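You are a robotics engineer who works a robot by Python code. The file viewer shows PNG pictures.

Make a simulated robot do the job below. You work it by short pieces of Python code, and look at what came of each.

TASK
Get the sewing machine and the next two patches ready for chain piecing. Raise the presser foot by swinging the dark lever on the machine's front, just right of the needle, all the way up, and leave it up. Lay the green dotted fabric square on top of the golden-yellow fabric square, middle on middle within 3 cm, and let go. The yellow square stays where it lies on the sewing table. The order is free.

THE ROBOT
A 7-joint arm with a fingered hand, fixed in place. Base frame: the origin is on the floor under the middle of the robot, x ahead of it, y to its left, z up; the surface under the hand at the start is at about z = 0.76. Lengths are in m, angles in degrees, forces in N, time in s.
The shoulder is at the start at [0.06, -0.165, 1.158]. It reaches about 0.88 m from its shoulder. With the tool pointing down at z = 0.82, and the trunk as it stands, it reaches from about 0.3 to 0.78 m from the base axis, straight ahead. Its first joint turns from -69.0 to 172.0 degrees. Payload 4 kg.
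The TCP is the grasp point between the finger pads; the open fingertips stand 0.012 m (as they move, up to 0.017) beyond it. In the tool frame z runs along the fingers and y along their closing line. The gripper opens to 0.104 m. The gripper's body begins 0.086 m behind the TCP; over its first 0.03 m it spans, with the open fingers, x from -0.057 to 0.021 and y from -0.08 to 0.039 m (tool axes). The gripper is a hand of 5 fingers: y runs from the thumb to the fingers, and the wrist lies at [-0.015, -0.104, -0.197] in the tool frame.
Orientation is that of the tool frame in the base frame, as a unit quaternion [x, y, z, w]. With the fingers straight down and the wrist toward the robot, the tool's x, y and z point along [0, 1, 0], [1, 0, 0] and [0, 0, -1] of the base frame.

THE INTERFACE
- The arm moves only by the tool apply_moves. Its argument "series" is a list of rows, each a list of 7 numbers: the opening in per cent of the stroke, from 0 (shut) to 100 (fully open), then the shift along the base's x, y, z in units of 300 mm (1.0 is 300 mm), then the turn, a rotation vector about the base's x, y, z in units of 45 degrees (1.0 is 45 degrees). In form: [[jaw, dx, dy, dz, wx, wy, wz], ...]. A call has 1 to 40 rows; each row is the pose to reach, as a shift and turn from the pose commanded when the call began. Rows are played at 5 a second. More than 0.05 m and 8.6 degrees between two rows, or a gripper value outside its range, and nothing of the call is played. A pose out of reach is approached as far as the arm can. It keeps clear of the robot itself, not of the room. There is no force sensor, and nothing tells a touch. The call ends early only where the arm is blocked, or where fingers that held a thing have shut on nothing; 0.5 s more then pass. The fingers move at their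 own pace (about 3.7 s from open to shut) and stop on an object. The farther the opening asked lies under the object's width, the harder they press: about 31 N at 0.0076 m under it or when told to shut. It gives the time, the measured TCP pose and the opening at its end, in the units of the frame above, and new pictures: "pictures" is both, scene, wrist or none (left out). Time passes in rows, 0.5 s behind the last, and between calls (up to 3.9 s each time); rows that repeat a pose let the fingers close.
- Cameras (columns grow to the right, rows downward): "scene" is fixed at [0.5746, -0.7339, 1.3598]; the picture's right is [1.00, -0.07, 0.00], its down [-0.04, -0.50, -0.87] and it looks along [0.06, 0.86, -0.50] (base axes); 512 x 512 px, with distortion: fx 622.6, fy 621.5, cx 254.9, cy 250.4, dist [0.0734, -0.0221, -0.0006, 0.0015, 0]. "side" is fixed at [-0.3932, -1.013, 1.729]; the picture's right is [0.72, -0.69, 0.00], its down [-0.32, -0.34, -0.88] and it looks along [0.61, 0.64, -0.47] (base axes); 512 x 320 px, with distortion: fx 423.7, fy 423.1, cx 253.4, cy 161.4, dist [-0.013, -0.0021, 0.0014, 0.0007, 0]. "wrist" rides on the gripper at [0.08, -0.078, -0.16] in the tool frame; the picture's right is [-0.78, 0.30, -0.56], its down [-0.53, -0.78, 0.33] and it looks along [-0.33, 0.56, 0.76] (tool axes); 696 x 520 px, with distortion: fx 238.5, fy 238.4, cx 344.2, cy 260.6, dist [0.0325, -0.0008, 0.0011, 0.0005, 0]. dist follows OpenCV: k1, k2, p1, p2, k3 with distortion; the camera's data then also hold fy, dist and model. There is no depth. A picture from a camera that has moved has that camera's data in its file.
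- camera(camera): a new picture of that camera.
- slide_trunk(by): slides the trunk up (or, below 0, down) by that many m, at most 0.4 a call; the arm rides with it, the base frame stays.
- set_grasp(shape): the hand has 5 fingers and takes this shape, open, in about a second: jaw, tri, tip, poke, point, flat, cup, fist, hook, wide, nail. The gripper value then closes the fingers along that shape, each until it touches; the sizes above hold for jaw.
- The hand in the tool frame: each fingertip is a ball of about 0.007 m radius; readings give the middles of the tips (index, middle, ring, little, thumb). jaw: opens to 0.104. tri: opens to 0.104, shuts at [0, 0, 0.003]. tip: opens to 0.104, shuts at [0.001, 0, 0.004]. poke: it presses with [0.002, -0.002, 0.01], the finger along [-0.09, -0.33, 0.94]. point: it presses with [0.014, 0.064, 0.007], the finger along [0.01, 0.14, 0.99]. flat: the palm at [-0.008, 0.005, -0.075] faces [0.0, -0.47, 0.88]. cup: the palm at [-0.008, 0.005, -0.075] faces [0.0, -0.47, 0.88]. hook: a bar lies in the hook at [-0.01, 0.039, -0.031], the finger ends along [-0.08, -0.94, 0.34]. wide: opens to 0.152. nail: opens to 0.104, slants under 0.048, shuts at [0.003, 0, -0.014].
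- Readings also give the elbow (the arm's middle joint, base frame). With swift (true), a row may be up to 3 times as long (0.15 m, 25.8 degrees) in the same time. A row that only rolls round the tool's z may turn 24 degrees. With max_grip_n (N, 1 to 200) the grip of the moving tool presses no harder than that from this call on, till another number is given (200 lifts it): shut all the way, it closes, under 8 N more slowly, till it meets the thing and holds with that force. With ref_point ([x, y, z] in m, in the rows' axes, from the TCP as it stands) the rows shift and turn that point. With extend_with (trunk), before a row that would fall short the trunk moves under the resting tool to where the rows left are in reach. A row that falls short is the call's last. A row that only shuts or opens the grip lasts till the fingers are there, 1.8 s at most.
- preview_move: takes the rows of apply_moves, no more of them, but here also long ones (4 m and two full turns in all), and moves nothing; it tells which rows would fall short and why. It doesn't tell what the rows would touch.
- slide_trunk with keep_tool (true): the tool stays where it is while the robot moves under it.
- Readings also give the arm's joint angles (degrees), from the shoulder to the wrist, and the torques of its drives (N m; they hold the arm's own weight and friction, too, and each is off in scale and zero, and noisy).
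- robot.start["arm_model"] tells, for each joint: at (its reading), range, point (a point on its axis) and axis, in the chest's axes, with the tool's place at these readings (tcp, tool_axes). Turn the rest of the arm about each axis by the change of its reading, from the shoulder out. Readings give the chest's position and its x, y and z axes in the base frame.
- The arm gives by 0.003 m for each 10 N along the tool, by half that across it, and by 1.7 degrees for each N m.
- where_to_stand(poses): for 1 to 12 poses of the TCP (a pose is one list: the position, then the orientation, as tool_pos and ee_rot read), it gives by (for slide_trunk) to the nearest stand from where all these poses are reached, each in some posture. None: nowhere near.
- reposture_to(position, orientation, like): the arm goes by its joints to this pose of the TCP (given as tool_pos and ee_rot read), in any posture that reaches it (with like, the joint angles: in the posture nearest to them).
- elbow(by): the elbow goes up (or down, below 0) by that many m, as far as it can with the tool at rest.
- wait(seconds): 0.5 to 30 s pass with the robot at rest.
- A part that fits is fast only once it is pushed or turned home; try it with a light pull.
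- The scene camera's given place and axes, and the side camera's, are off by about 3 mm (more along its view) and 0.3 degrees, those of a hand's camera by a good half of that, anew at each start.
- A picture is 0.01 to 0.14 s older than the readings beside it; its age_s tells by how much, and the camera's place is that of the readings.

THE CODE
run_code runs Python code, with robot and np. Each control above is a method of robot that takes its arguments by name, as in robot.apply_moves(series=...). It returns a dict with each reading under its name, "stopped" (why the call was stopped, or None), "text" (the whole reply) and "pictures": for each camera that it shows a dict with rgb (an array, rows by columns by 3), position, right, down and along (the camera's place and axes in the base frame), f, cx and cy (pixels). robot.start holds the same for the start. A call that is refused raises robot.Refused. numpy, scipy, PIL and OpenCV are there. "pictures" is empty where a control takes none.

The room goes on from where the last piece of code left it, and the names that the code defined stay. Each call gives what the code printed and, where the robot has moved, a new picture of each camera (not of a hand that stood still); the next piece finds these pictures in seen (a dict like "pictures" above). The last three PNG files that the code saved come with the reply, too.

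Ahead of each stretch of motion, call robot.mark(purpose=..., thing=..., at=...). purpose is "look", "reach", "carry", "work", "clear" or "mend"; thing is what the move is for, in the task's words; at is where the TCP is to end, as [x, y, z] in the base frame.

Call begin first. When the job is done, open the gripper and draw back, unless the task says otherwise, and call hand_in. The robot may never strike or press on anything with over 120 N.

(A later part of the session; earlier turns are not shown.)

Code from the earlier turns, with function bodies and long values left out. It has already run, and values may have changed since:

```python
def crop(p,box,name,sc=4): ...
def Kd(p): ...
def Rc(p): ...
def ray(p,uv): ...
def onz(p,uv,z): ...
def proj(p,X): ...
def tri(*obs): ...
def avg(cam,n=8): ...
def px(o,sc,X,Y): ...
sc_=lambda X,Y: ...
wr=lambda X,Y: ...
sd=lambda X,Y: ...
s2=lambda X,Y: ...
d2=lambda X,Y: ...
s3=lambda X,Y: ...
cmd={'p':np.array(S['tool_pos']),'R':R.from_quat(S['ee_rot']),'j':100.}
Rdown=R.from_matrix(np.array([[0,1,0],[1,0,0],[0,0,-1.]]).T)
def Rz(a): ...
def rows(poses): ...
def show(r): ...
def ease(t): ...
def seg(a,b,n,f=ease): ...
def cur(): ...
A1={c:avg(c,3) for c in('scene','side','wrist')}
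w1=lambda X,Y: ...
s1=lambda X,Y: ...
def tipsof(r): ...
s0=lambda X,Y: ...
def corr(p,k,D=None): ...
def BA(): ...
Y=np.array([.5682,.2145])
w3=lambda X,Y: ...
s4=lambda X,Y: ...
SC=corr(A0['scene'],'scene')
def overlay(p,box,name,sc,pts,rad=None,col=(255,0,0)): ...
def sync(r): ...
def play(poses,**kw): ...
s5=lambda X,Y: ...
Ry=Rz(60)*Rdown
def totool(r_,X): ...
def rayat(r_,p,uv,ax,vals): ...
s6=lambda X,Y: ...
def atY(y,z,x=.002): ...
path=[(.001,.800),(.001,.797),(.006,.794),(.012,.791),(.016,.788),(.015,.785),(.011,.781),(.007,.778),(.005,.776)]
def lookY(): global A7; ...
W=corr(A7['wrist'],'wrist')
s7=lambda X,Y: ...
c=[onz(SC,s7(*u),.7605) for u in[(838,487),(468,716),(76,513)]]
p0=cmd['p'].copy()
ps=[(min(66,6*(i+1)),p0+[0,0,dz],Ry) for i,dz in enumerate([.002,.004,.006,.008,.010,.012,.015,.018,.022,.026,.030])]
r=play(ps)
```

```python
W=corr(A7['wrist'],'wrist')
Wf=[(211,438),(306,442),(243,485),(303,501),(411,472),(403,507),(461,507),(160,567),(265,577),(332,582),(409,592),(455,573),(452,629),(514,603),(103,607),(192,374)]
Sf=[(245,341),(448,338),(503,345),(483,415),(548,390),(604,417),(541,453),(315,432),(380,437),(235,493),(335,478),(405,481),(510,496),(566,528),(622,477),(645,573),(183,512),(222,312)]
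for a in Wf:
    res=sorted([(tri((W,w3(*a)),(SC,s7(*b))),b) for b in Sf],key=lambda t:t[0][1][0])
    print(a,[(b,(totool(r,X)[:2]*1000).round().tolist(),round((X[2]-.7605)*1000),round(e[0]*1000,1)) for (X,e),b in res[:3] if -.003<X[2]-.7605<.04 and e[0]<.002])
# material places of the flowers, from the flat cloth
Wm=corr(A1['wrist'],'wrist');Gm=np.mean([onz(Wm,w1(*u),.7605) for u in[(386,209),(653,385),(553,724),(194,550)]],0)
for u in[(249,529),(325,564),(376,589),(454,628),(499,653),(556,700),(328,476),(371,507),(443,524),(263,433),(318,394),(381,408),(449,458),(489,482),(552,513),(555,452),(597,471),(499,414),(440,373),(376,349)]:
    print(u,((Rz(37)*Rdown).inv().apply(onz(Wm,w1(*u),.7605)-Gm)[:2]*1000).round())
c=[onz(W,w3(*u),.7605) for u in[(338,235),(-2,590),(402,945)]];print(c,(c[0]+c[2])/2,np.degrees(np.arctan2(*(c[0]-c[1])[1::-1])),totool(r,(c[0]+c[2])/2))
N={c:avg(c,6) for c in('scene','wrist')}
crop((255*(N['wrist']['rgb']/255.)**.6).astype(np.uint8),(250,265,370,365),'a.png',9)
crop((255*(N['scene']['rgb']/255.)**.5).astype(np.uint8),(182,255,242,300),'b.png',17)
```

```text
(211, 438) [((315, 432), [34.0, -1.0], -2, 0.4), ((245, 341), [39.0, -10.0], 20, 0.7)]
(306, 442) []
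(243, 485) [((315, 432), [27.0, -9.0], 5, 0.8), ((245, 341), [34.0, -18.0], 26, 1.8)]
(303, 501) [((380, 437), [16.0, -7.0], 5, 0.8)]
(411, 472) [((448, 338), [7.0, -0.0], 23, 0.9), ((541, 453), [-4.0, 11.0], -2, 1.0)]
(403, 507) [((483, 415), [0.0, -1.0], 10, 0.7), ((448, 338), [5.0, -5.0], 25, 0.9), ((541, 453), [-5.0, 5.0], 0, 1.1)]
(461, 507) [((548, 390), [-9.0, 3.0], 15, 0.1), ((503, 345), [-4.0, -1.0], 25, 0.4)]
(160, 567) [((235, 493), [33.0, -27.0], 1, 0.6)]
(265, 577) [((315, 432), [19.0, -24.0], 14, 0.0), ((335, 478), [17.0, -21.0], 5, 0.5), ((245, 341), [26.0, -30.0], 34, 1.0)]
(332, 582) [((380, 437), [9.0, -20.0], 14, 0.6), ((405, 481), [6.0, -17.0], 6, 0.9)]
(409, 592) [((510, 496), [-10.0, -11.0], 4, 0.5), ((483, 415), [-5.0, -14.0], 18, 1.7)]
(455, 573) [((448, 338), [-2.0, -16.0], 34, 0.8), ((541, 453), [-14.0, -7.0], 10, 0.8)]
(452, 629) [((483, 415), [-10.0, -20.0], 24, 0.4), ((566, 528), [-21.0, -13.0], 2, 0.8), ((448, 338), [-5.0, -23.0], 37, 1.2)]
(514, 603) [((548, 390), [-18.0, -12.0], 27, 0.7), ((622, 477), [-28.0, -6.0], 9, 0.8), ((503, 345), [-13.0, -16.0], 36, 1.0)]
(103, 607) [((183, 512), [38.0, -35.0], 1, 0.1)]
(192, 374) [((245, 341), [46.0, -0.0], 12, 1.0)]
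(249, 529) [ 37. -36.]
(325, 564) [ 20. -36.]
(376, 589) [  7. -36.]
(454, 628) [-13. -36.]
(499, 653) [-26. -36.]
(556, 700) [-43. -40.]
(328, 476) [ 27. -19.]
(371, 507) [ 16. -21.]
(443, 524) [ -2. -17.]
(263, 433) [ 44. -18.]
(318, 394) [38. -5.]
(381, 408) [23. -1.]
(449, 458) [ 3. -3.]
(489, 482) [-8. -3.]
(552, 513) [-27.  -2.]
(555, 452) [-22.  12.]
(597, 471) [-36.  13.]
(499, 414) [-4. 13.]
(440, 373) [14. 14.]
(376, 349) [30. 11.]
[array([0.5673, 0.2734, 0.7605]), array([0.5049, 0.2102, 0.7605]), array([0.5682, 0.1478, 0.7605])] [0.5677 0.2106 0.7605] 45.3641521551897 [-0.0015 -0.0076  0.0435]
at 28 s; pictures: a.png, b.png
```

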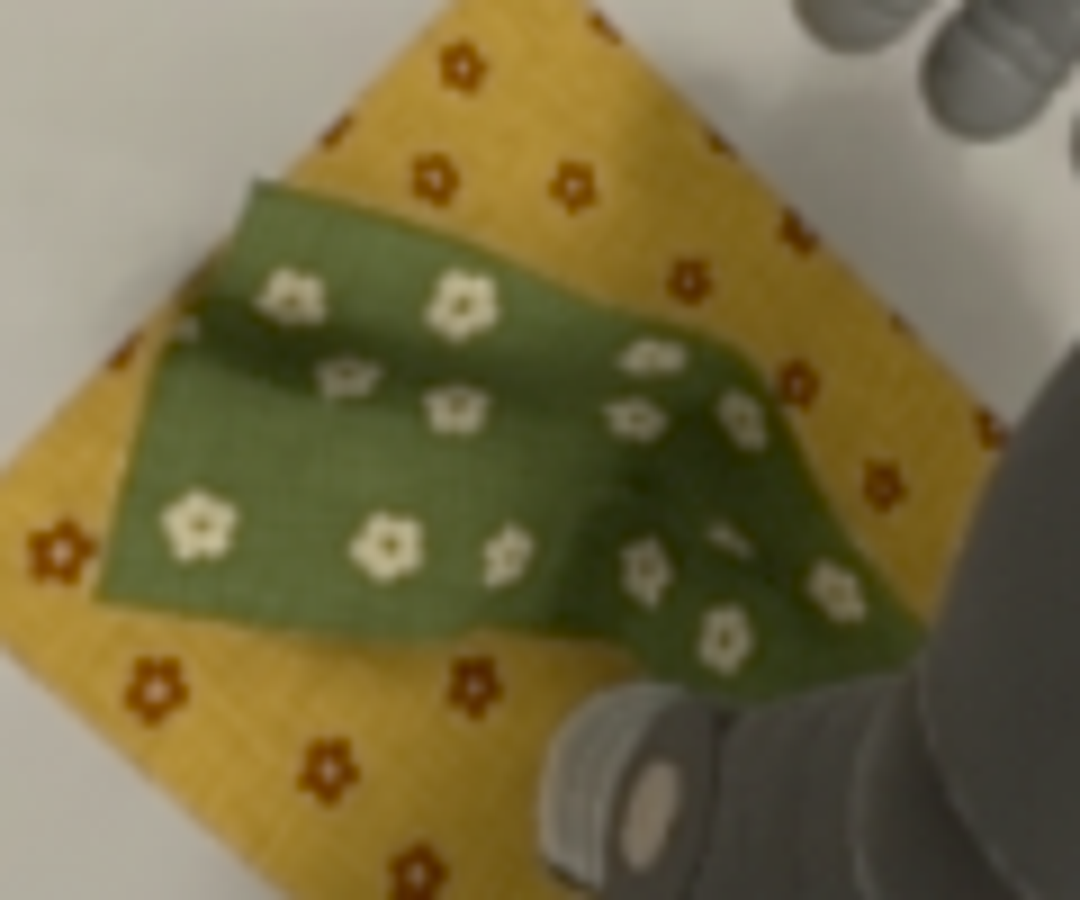

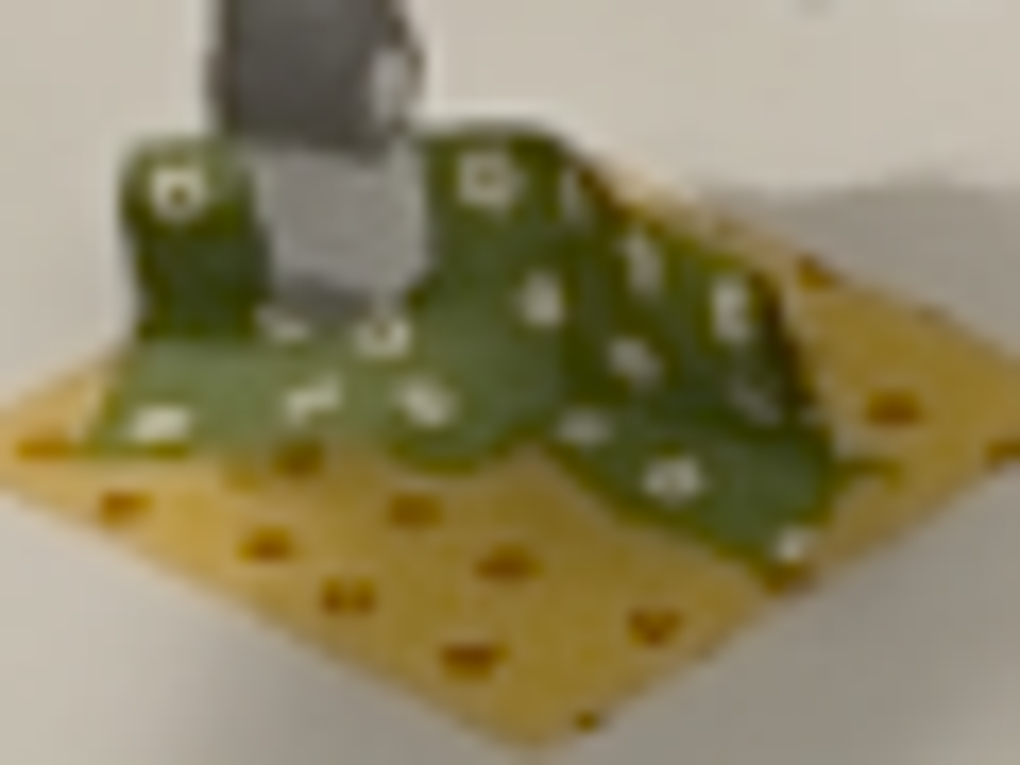

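```python
r8=r; O=np.array(r['tool_pos']); off=np.array([.0013,-.0012,-.0018])  # measured minus commanded
def loc(x,y,z): 
    p=O+Ry.apply([x,y,0]); p[2]=z; return p-off
Rs=Rz(56)*Rdown
robot.mark(purpose='mend',thing='green dotted fabric square',at=(loc(.008,-.004,.773)+off).tolist())
ps=seg(cur(),(24,loc(.008,.001,.796),Rs),8,f=lambda t:t)
ps+=[(20,loc(.008,.001,.790),Rs),(16,loc(.008,-.001,.785),Rs),(12,loc(.008,-.003,.780),Rs),(12,loc(.008,-.004,.775),Rs),(12,loc(.008,-.004,.771),Rs),(12,loc(.008,-.004,.769),Rs)]
r=play(ps); lookY()
```

```text
t 30.9
stopped None
tool_pos [0.5617, 0.2205, 0.772]
ee_rot [0.29, 0.957, -0.001, -0.001]
finger_gap 0.0121
fingertips [[0.0058, 0.0124, 0.0034], [-0.0106, 0.0116, 0.0038], [-0.0275, 0.013, 0.0003], [-0.0426, 0.0163, -0.0119], [0.0001, -0.0102, 0.0017]]
joint angles [73.6, 1.5, -99.8, 67.6, -114.0, 39.0, -160.2]
joint torques [16.41, -2.49, 4.77, -0.94, -0.11, -0.14, -0.24]
elbow [0.3847, -0.1561, 1.0572]
chest position [0.0035, -0.0015, 1.1586]
cmd [0.5602 0.2199 0.7708] err [0.0015 0.0006 0.0012] [-0.0761  0.1431  0.2832]
at 31 s; pictures: scene, wrist, side, a.png, b.png
```

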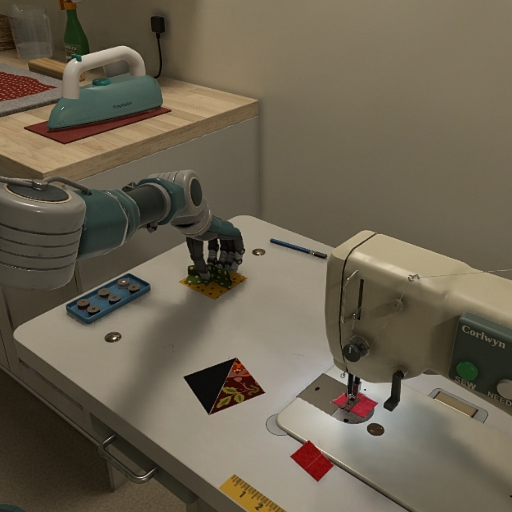

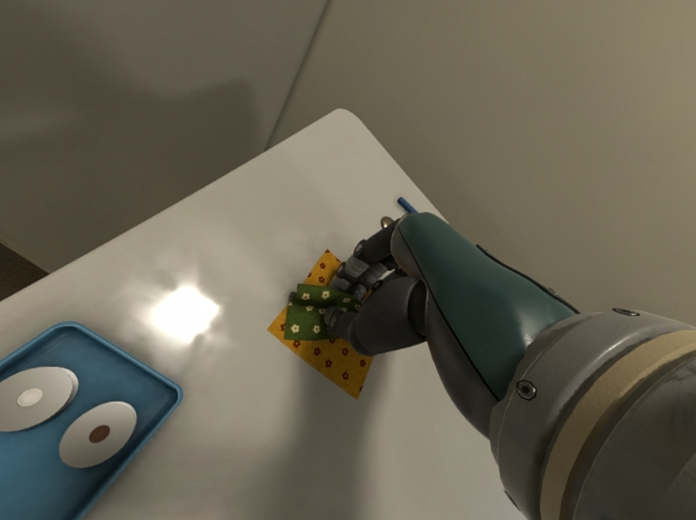

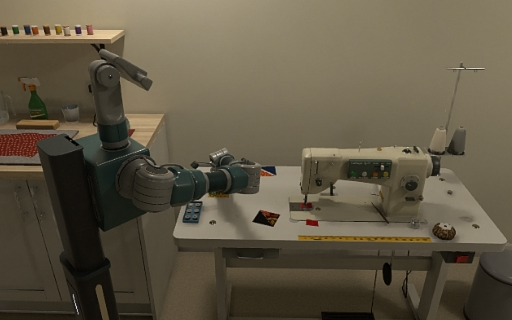

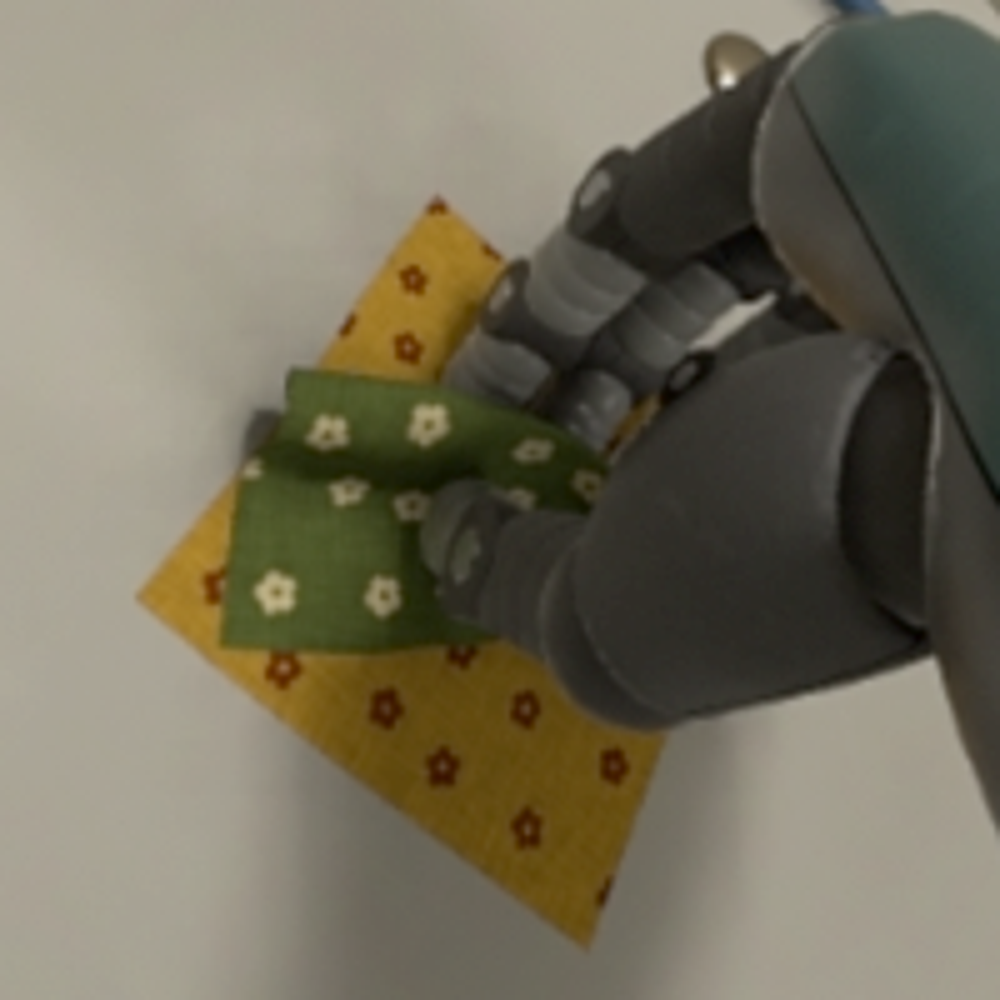

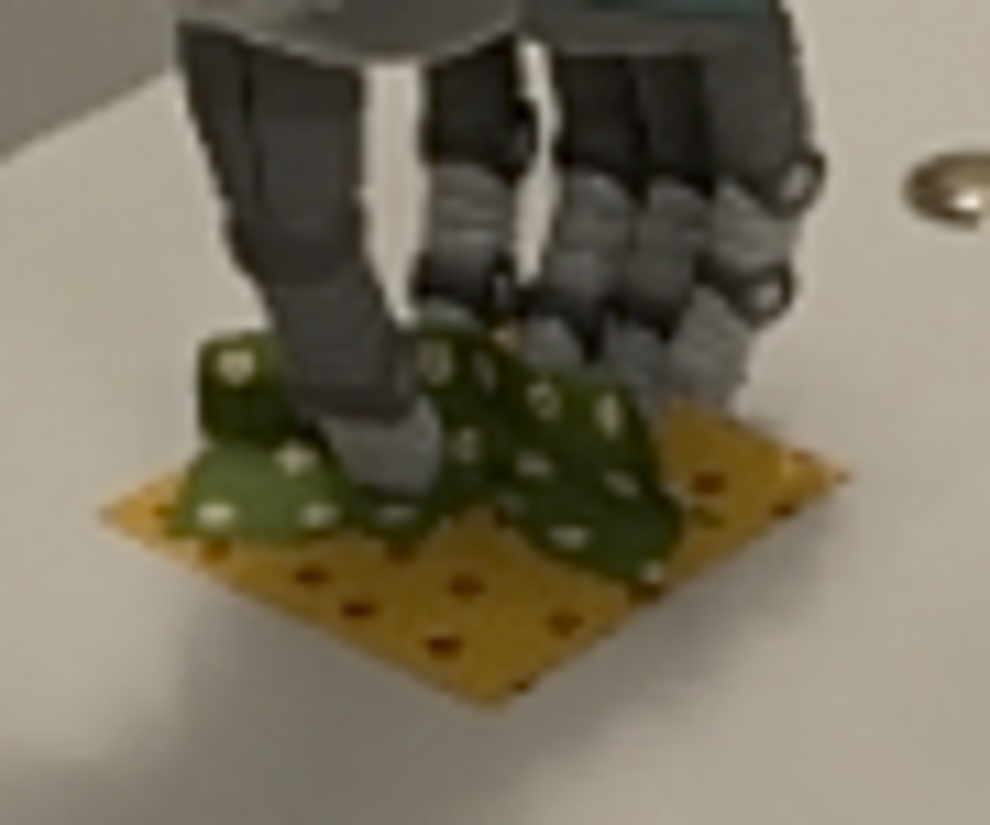

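```python
p0=cmd['p'].copy()
ps=[(12+4*i,p0+Rs.apply([0,-.00208*i,0]),Rs) for i in range(1,7)]
robot.mark(purpose='mend',thing='green dotted fabric square',at=(ps[-1][1]+[0,0,.001]).tolist())
r=play(ps); lookY()
```

```text
t 32.6
stopped None
tool_pos [0.5544, 0.209, 0.7728]
ee_rot [0.294, 0.956, -0.001, 0.001]
finger_gap 0.045
fingertips [[0.0059, 0.0306, 0.0041], [-0.0109, 0.0281, 0.0049], [-0.0276, 0.0266, -0.0006], [-0.0433, 0.0291, -0.0118], [-0.0008, -0.0319, 0.0024]]
joint angles [73.9, 3.7, -100.3, 71.4, -116.5, 39.5, -157.0]
joint torques [16.63, -1.35, 4.53, -0.44, -0.19, -0.11, -0.22]
elbow [0.385, -0.1682, 1.0608]
chest position [0.0033, -0.0019, 1.1585]
cmd [0.5532 0.2096 0.7708] err [ 0.0012 -0.0006  0.002 ] [-0.1431 -0.0761 -0.1886]
at 34 s; pictures: scene, wrist, side, a.png, b.png
```

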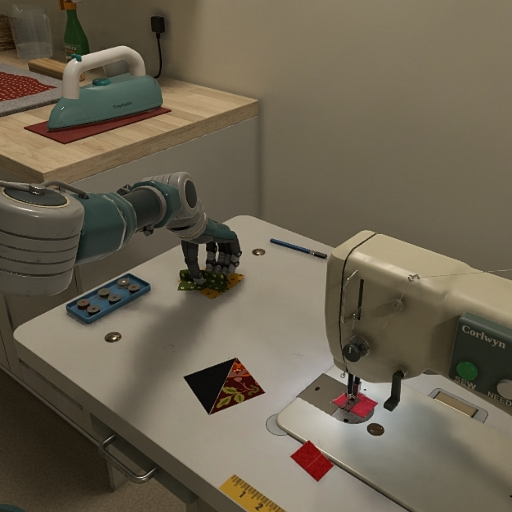

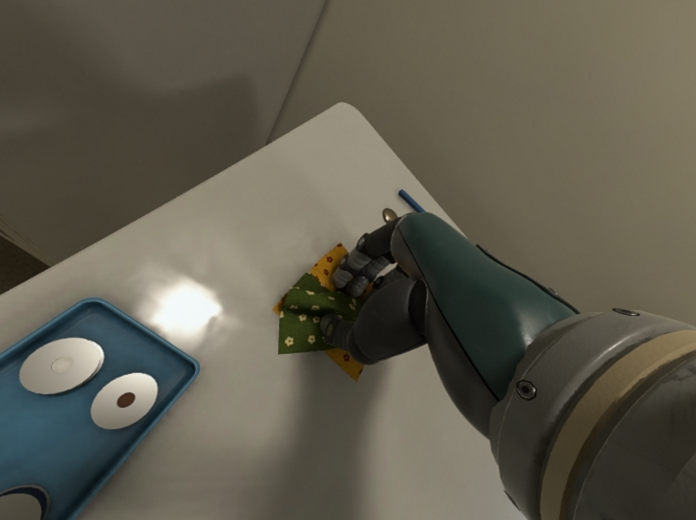

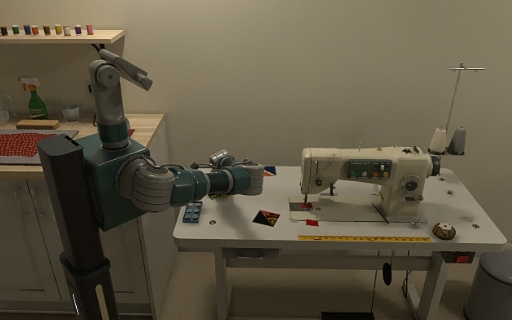

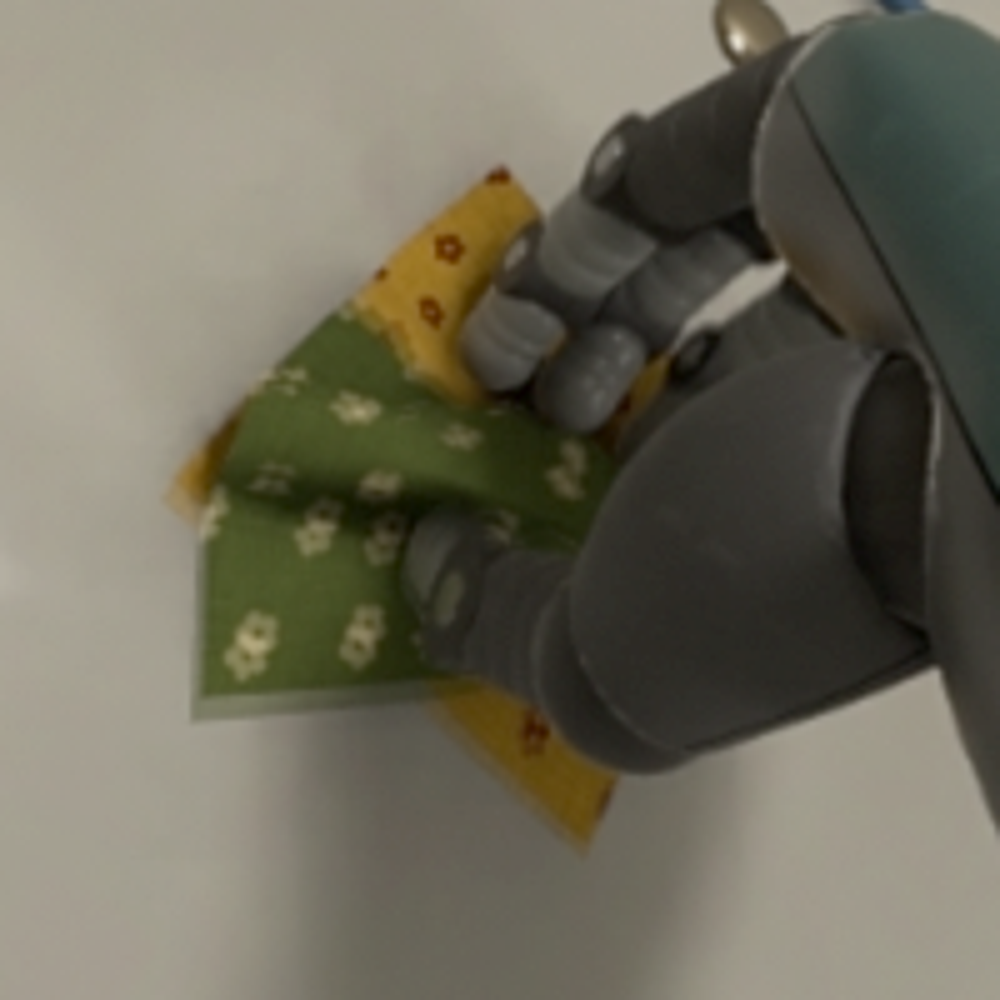

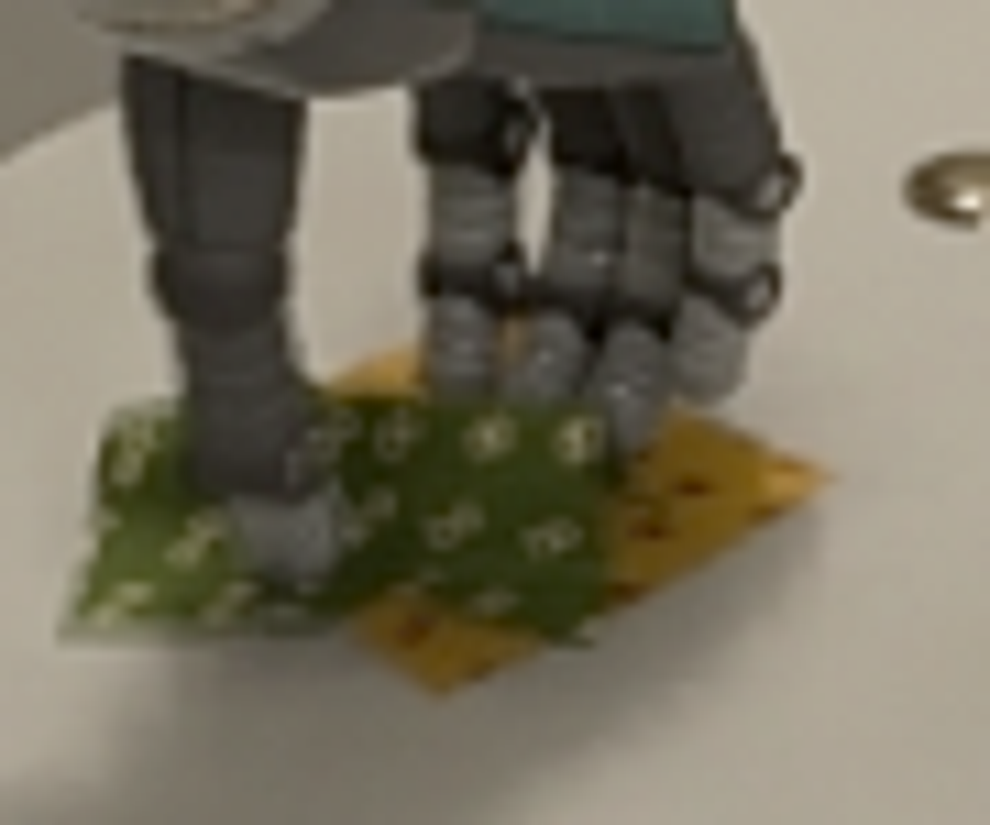

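```python
def lookY():
    global A7
    robot.camera(camera='side')
    A7={c:avg(c,1) for c in('scene','wrist')}
    crop((255*(A7['wrist']['rgb']/255.)**.7).astype(np.uint8),(240,210,440,410),'a.png',5)
    crop((255*(A7['scene']['rgb']/255.)**.7).astype(np.uint8),(170,235,260,310),'b.png',11)
rr=robot.camera(camera='wrist');print(rr['text'])
lookY()
```

```text
taken
at 34 s; pictures: a.png, b.png
```

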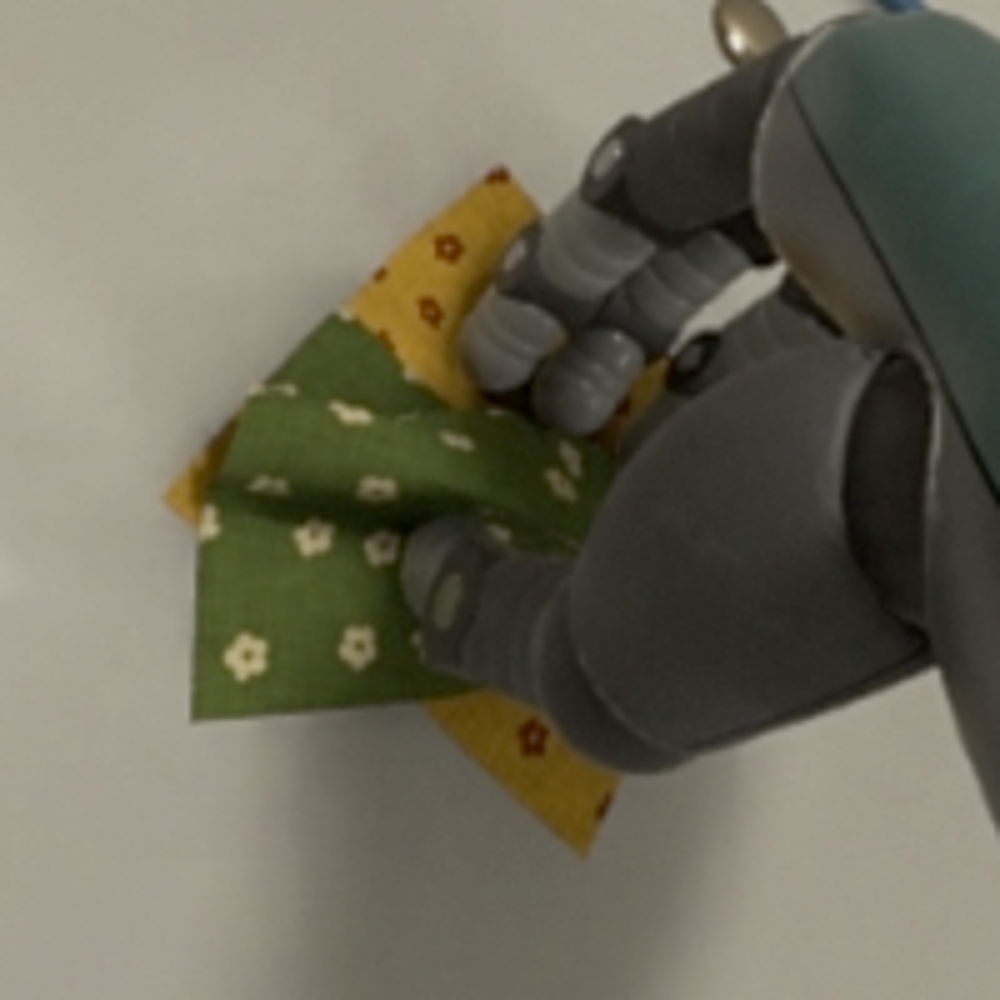

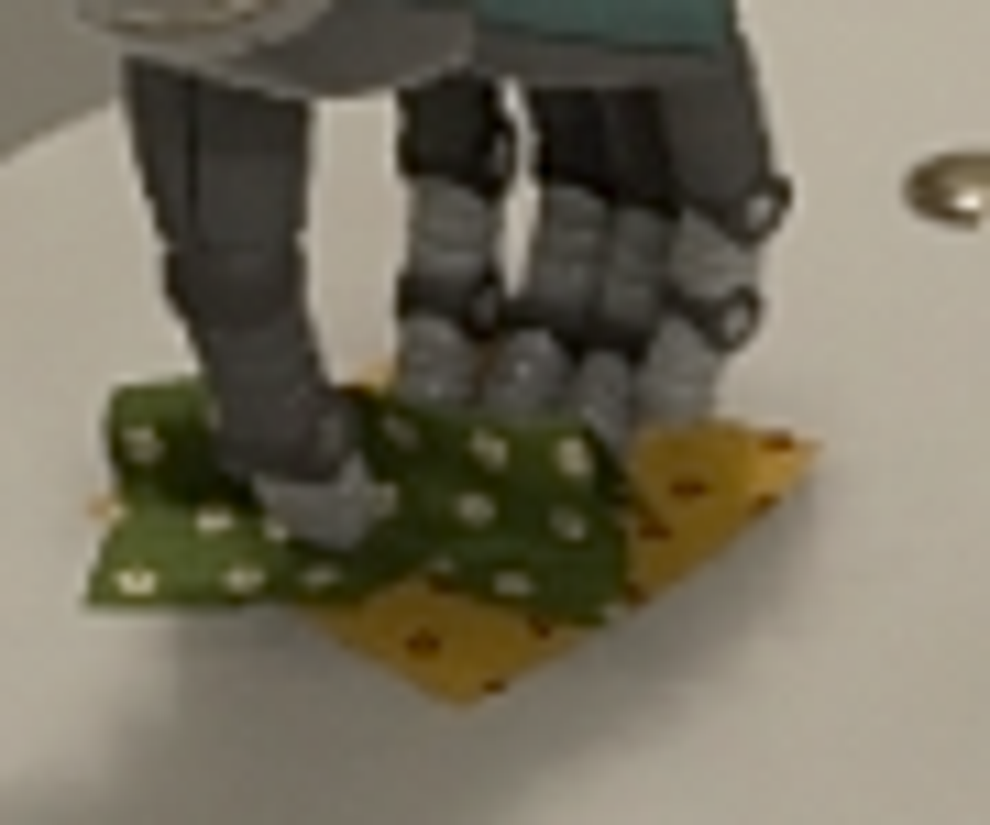

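```python
print({k:v for k,v in rr.items() if k!='pictures'})
old=A7; lookY()
print([np.abs(A7[c]['rgb'].astype(float)-old[c]['rgb']).mean() for c in A7],[A7[c]['age_s'] for c in A7],A7['wrist']['position'])
W=corr(A7['wrist'],'wrist')
for n,a,b in[('g near left',(190,721),(83,603)),('fl',(246,655),(135,580)),('fl2',(357,647),(243,577)),('fl3',(313,538),(213,520)),('fl4',(270,485),(140,441)),('y near right',(585,858),(462,712)),('y near left',(162,497),(88,508)),('thumb',(445,560),(335,515))]:
    X,e=tri((W,w3(*a)),(SC,s7(*b)));print(n,X,totool(r,X),e)
for n,a in[('g far left',(340,310)),('g far edge',(410,377)),('g far edge',(495,410)),('y far left',(502,166))]: print(n,onz(W,w3(*a),.762),totool(r,onz(W,w3(*a),.762)))
print(onz(SC,s7(825,441),.7605))
```

```text
{'stopped': None, 'text': 'taken', 'taken': ''}
[np.float64(0.7990760803222656), np.float64(8.487253168287651)] [0.133, 0.143] [0.4436 0.1894 0.9315]
g near left [0.5041 0.1803 0.7613] [ 0.0255 -0.0519  0.0115] [0.0006859862441508191, 0.0006859862441507239]
fl [0.5126 0.1871 0.7611] [ 0.0223 -0.0416  0.0117] [0.00018035696474644683, 0.0001803569647464101]
fl2 [0.5296 0.1851 0.7619] [ 0.0071 -0.0337  0.0109] [0.00036796869685585225, 0.00036796869685592614]
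fl3 [0.5246 0.2017 0.7623] [ 0.0206 -0.0228  0.0104] [0.0002955661119268468, 0.00029556611192670714]
fl4 [0.5136 0.2087 0.7737] [ 0.0336 -0.0232 -0.0009] [6.907370938693826e-05, 6.907370938690305e-05]
y near right [0.5641 0.1468 0.7604] [-0.0429 -0.0459  0.0126] [1.2875217540855193e-06, 1.2875217539684835e-06]
y near left [0.5038 0.2108 0.7597] [ 0.0429 -0.0269  0.013 ] [0.0006047898432454569, 0.000604789843245538]
thumb [0.5444 0.1951 0.7664] [ 0.0005 -0.0171  0.0064] [0.0003773238734462429, 0.000377323873446302]
g far left [0.5346 0.2372 0.762 ] [0.0322 0.0122 0.0107]
g far edge [0.5457 0.2253 0.762 ] [0.0164 0.0086 0.0107]
g far edge [0.5614 0.2186 0.762 ] [-0.0004  0.0119  0.0108]
y far left [0.5731 0.2647 0.762 ] [0.0159 0.0566 0.0107]
[0.6247 0.2209 0.7605]
at 34 s; pictures: a.png, b.png
```

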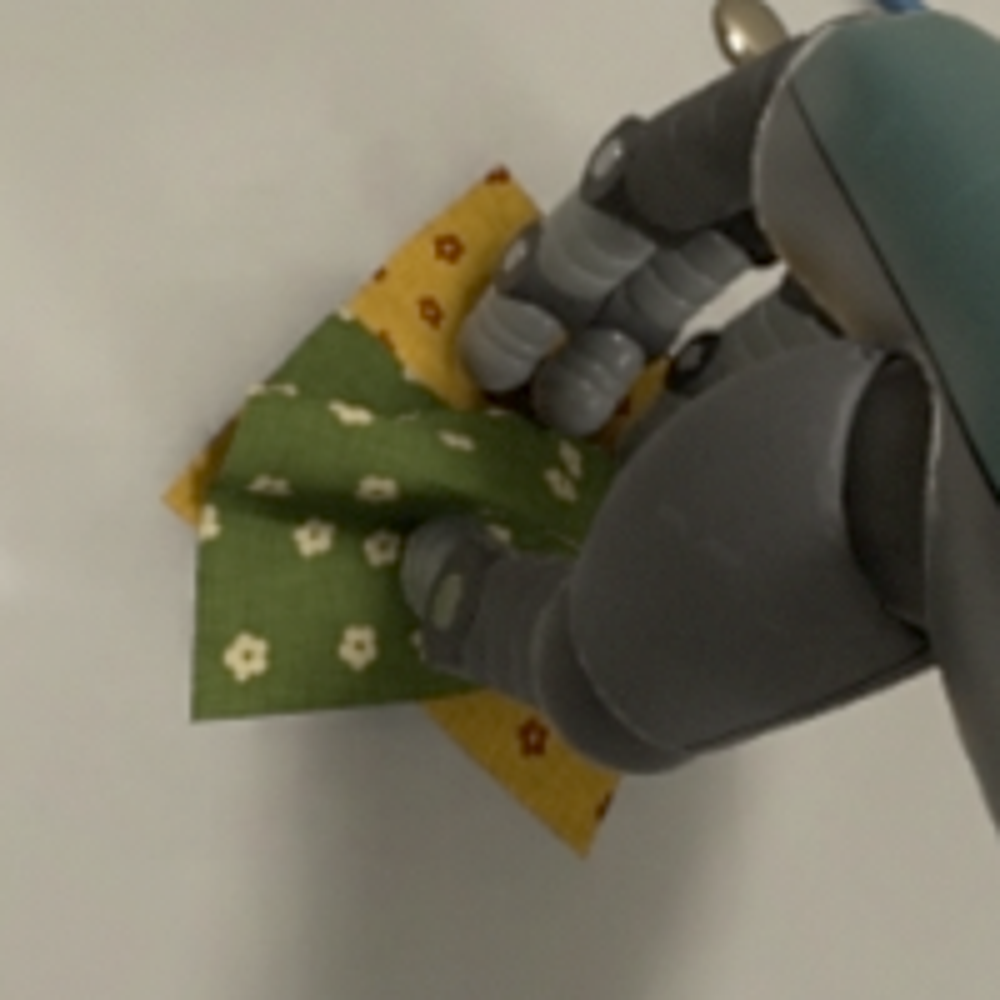

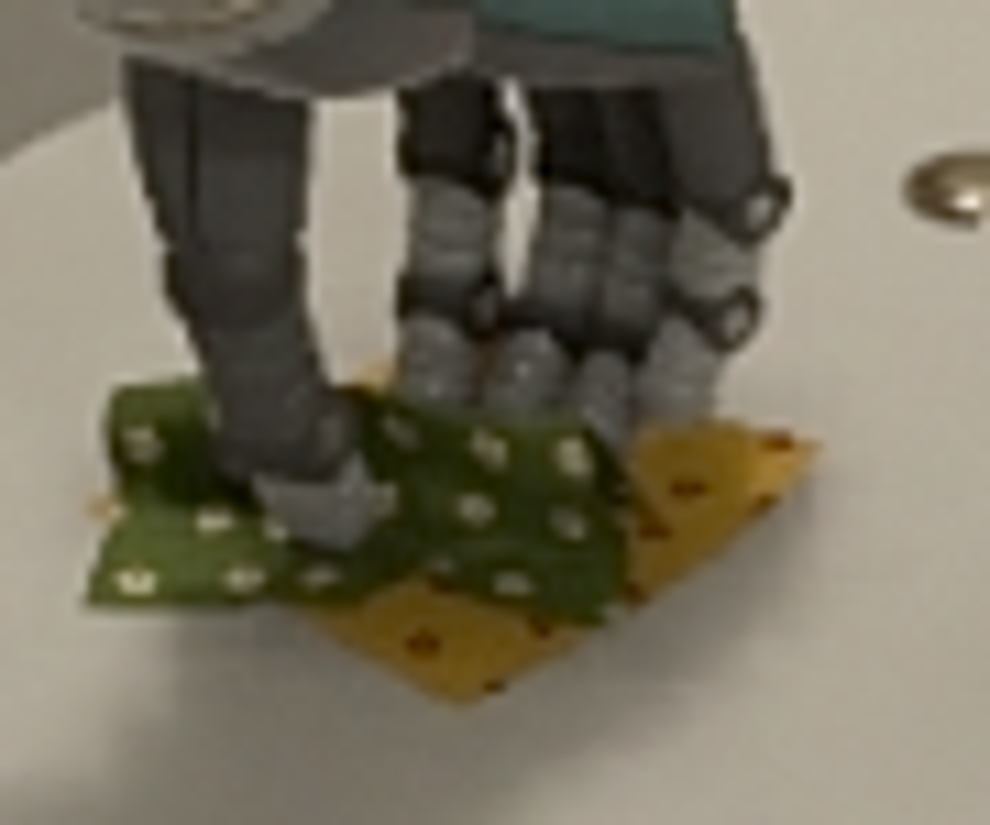

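```python
tgt=cmd['p']+[0,0,.034]
robot.mark(purpose='mend',thing='green dotted fabric square',at=(tgt+off).tolist())
r=play(seg(cur(),(36,tgt,Rs),4)); lookY()
```

```text
t 35.2
stopped None
tool_pos [0.5548, 0.2081, 0.8027]
ee_rot [0.294, 0.956, -0.005, 0.0]
finger_gap 0.0376
fingertips [[0.0053, 0.0259, 0.004], [-0.0113, 0.0262, 0.0045], [-0.0276, 0.0266, -0.0006], [-0.0433, 0.0274, -0.0123], [0.0001, -0.0258, 0.0031]]
joint angles [77.0, 4.9, -99.1, 74.8, -114.8, 42.5, -156.0]
joint torques [18.81, -2.4, 6.88, -0.05, -0.19, -0.79, -0.14]
elbow [0.3914, -0.1754, 1.0795]
chest position [0.0039, -0.0003, 1.1585]
cmd [0.5532 0.2096 0.8048] err [ 0.0016 -0.0015 -0.0021] [-0.5478  0.1675 -0.1886]
at 35 s; pictures: scene, wrist, side, a.png, b.png
```

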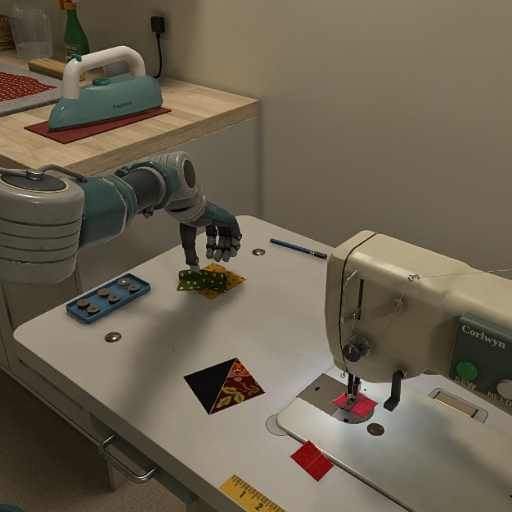

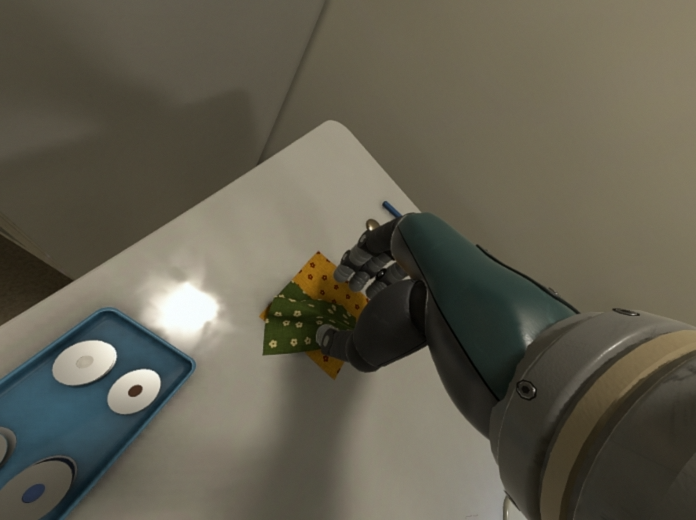

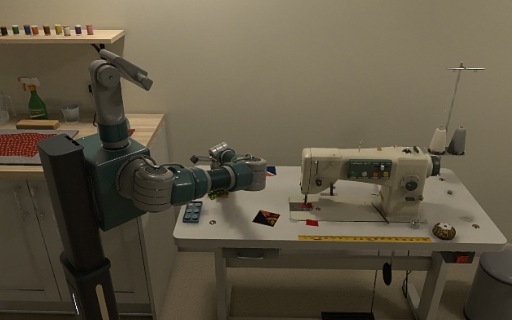

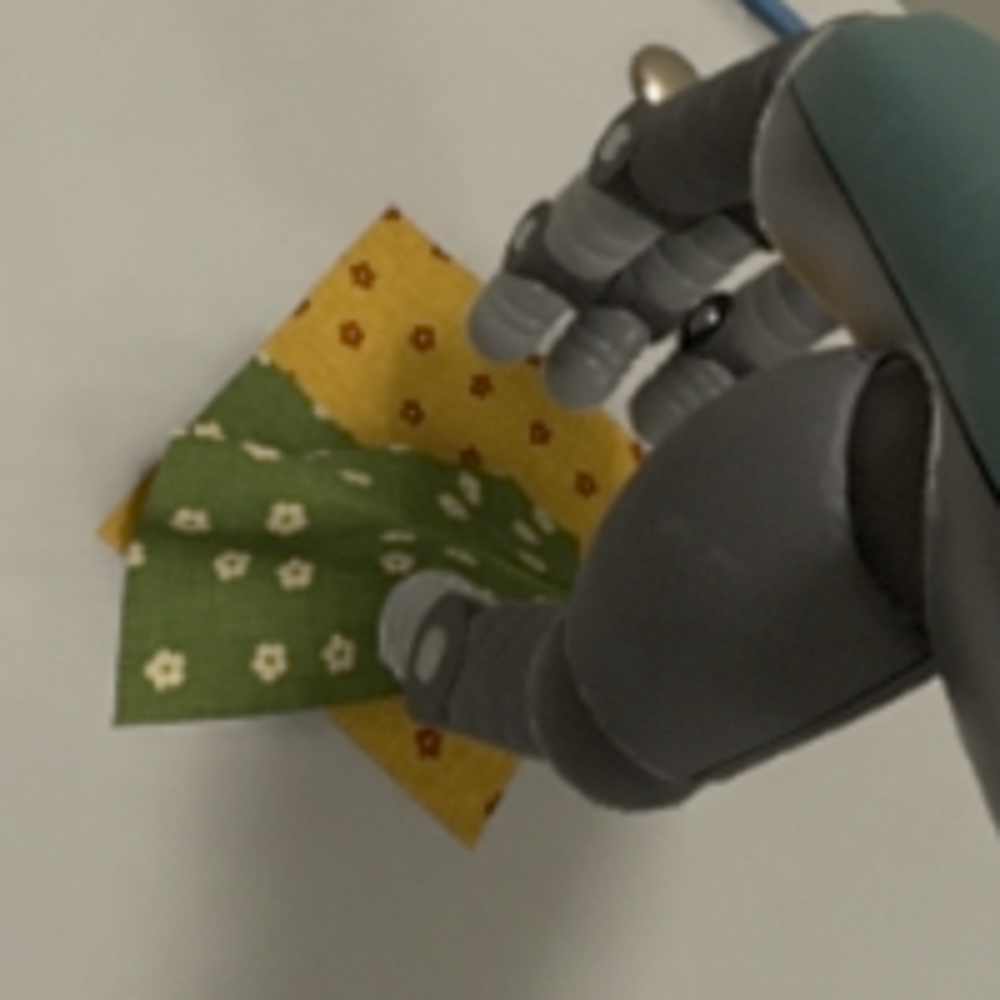

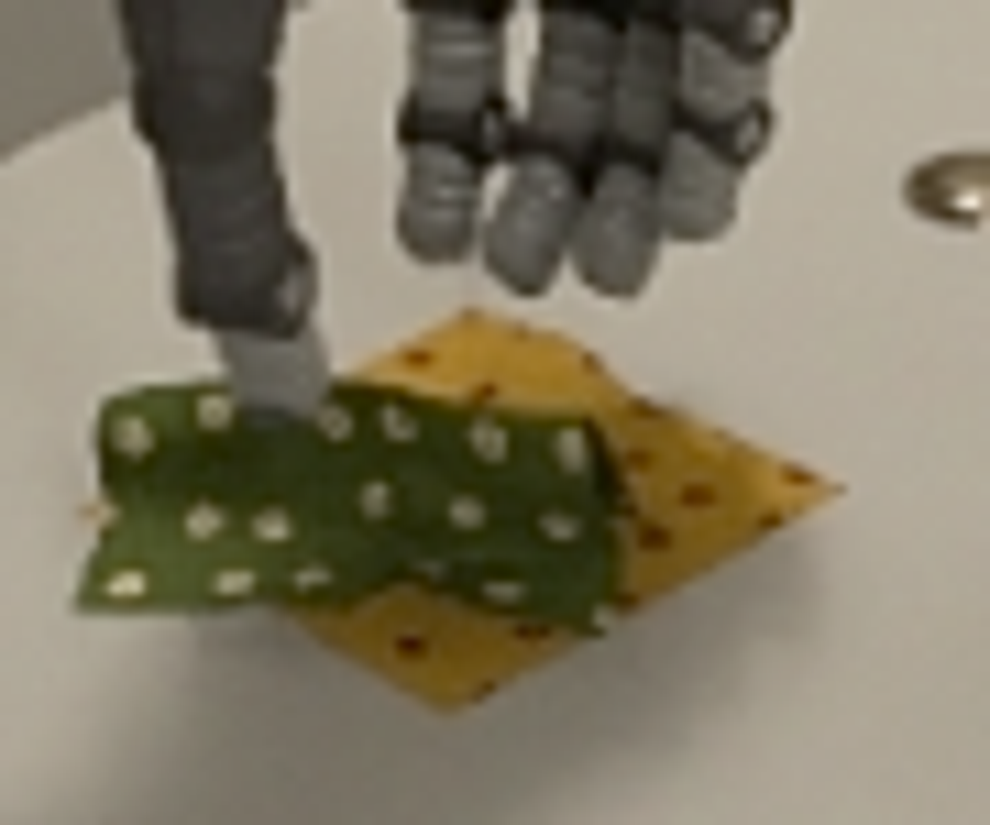

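```python
W=corr(A7['wrist'],'wrist'); r9=r
def mm(X): return (totool(r,X)[:2]*1000).round().tolist()+[round((X[2]-.7605)*1000)]
for n,a,b in[('near left (44,-44)',(113,725),(72,609)),('37,-36',(165,667),(125,584)),('20,-36',(269,661),(233,582)),('7,-36',(338,654),(311,578)),('27,-19',(231,565),(203,520)),('16,-21',(295,573),(272,525)),('-2,-17',(397,563),(375,499)),('38,-5',(190,520),(131,435)),('23,-1',(287,516),(213,410)),('3,-3',(397,537),(334,421)),('-8,-3',(460,555),(398,424)),('y near right',(474,851),(450,717)),('y near left',(94,535),(78,512)),('y far left',(393,203),(472,308))]:
    X,e=tri((W,w3(*a)),(SC,s7(*b)));print(n,X,mm(X),round(e[0]*1000,1))
for a in[(260,352),(321,411),(362,446),(398,447),(470,468),(510,476),(545,515),(578,540),(470,488),(452,505),(525,533),(530,562),(355,477)]: print(a,[mm(onz(W,w3(*a),z)) for z in(.7615,.767,.775)])
print('near right',mm(onz(SC,s7(605,635),.7615)),'near mid',mm(onz(SC,s7(420,585),.7615)),mm(onz(SC,s7(330,603),.7615)),'y far right',onz(SC,s7(848,488),.7605))
for u in[(366,276),(440,312),(489,342),(543,373),(591,398),(486,280),(536,314),(624,375)]:
    print(u,((Rz(37)*Rdown).inv().apply(onz(Wm,w1(*u),.7605)-Gm)[:2]*1000).round())
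N={c:avg(c,6) for c in('wrist',)}
crop((255*(N['wrist']['rgb']/255.)**.6).astype(np.uint8),(250,265,370,365),'a.png',9)
```

```text
near left (44,-44) [0.503  0.1796 0.7611] [27.0, -52.0, 1] 0.1
37,-36 [0.5114 0.1863 0.7611] [24.0, -42.0, 1] 0.3
20,-36 [0.5285 0.1839 0.7622] [8.0, -34.0, 2] 0.2
7,-36 [0.5408 0.1827 0.763 ] [-3.0, -28.0, 3] 0.1
27,-19 [0.5234 0.2003 0.7635] [22.0, -24.0, 3] 0.1
16,-21 [0.5345 0.1973 0.7639] [11.0, -20.0, 3] 0.1
-2,-17 [0.5514 0.1957 0.7692] [-4.0, -12.0, 9] 0.3
38,-5 [0.5126 0.2073 0.7759] [35.0, -24.0, 15] 0.2
23,-1 [0.5262 0.2053 0.7814] [22.0, -18.0, 21] 0.4
3,-3 [0.5453 0.1994 0.7818] [3.0, -12.0, 21] 0.1
-8,-3 [0.5556 0.1947 0.7837] [-8.0, -10.0, 23] 0.2
y near right [0.5625 0.1453 0.7608] [-42.0, -47.0, 0] 0.3
y near left [0.5028 0.2087 0.7606] [44.0, -28.0, 0] 0.2
y far left [0.5676 0.2676 0.7612] [23.0, 57.0, 1] 0.4
(260, 352) [[33.0, 13.0, 1], [35.0, 11.0, 7], [36.0, 7.0, 15]]
(321, 411) [[18.0, 9.0, 1], [20.0, 7.0, 7], [22.0, 3.0, 15]]
(362, 446) [[8.0, 7.0, 1], [10.0, 5.0, 7], [13.0, 2.0, 15]]
(398, 447) [[1.0, 11.0, 1], [3.0, 8.0, 7], [6.0, 5.0, 15]]
(470, 468) [[-15.0, 15.0, 1], [-12.0, 12.0, 7], [-8.0, 9.0, 15]]
(510, 476) [[-24.0, 18.0, 1], [-21.0, 15.0, 7], [-17.0, 11.0, 15]]
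(545, 515) [[-34.0, 15.0, 1], [-31.0, 12.0, 7], [-27.0, 8.0, 15]]
(578, 540) [[-43.0, 14.0, 1], [-40.0, 11.0, 7], [-35.0, 7.0, 15]]
(470, 488) [[-16.0, 11.0, 1], [-14.0, 9.0, 7], [-10.0, 5.0, 15]]
(452, 505) [[-14.0, 6.0, 1], [-11.0, 4.0, 7], [-8.0, 1.0, 15]]
(525, 533) [[-31.0, 9.0, 1], [-28.0, 7.0, 7], [-24.0, 3.0, 15]]
(530, 562) [[-34.0, 4.0, 1], [-31.0, 2.0, 7], [-27.0, -1.0, 15]]
(355, 477) [[7.0, 1.0, 1], [9.0, -1.0, 7], [12.0, -4.0, 15]]
near right [-51.0, -17.0, 1] near mid [-17.0, -20.0, 1] [-8.0, -31.0, 1] y far right [0.6276 0.2062 0.7605]
(366, 276) [40. 26.]
(440, 312) [20. 28.]
(489, 342) [ 5. 28.]
(543, 373) [-12.  29.]
(591, 398) [-27.  30.]
(486, 280) [13. 43.]
(536, 314) [-4. 43.]
(624, 375) [-35.  41.]
at 35 s; pictures: a.png
```

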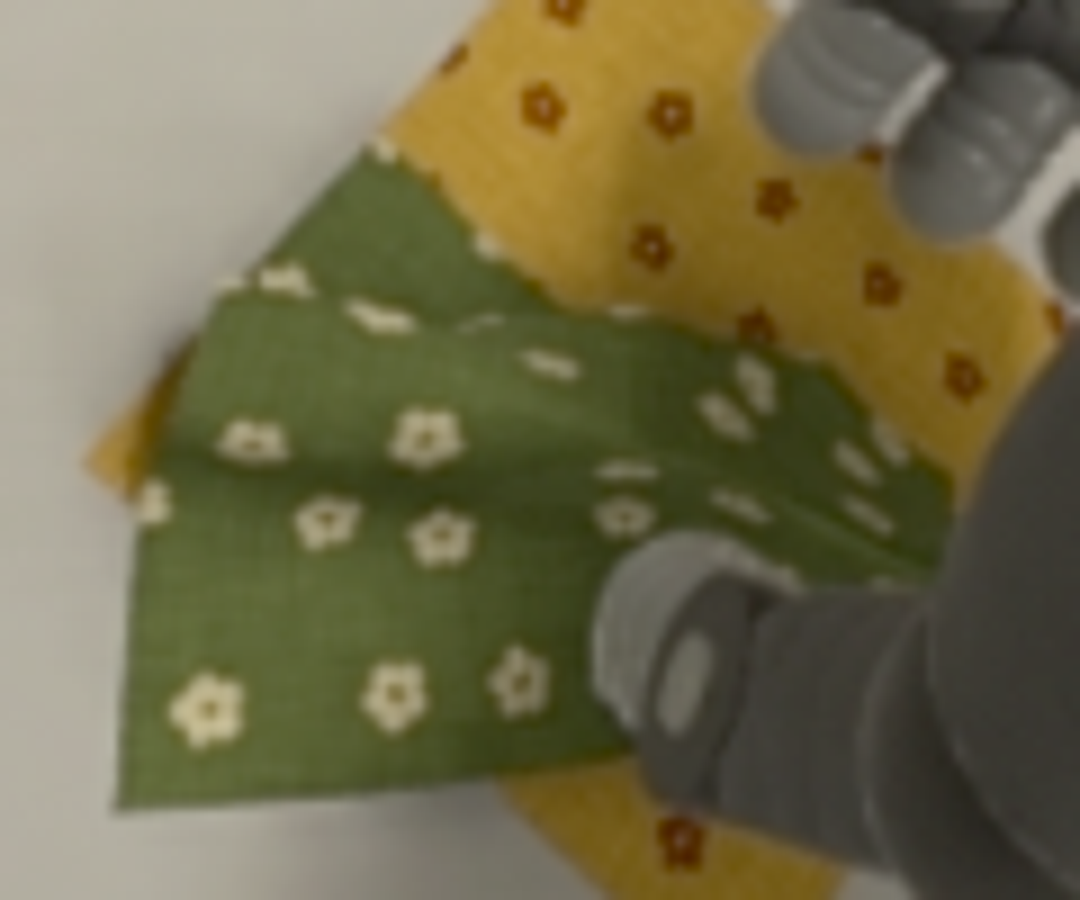

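```python
O=np.array(r9['tool_pos']); off=np.array([.0014,-.0006,-.0018])
def loc(x,y,z): 
    p=O+Rs.apply([x,y,0]); p[2]=z; return p-off
robot.mark(purpose='mend',thing='green dotted fabric square',at=(loc(-.008,-.0095,.773)+off).tolist())
ps=seg(cur(),(18,loc(-.008,-.0105,.797),Rs),4,f=lambda t:t)
ps+=[(18,loc(-.008,y,z),Rs) for y,z in[(-.0105,.791),(-.0105,.785),(-.010,.779),(-.0095,.774),(-.0095,.7705),(-.0095,.769)]]
r=play(ps); lookY()
```

```text
t 37.8
stopped None
tool_pos [0.5561, 0.1962, 0.7717]
ee_rot [0.293, 0.956, -0.004, 0.001]
finger_gap 0.0184
fingertips [[0.0069, 0.0111, 0.0018], [-0.011, 0.014, 0.0029], [-0.0277, 0.0118, 0.0003], [-0.0429, 0.0145, -0.011], [0.0012, -0.0078, 0.0002]]
joint angles [74.1, 5.7, -100.5, 73.0, -116.3, 39.2, -157.3]
joint torques [16.56, -1.01, 4.54, -0.49, -0.17, -0.3, -0.21]
elbow [0.3893, -0.178, 1.063]
chest position [0.0036, -0.0004, 1.1585]
cmd [0.5547 0.1964 0.7708] err [ 0.0014 -0.0002  0.0009] [-0.4719  0.0244 -0.0791]
at 38 s; pictures: scene, wrist, side, a.png, b.png
```

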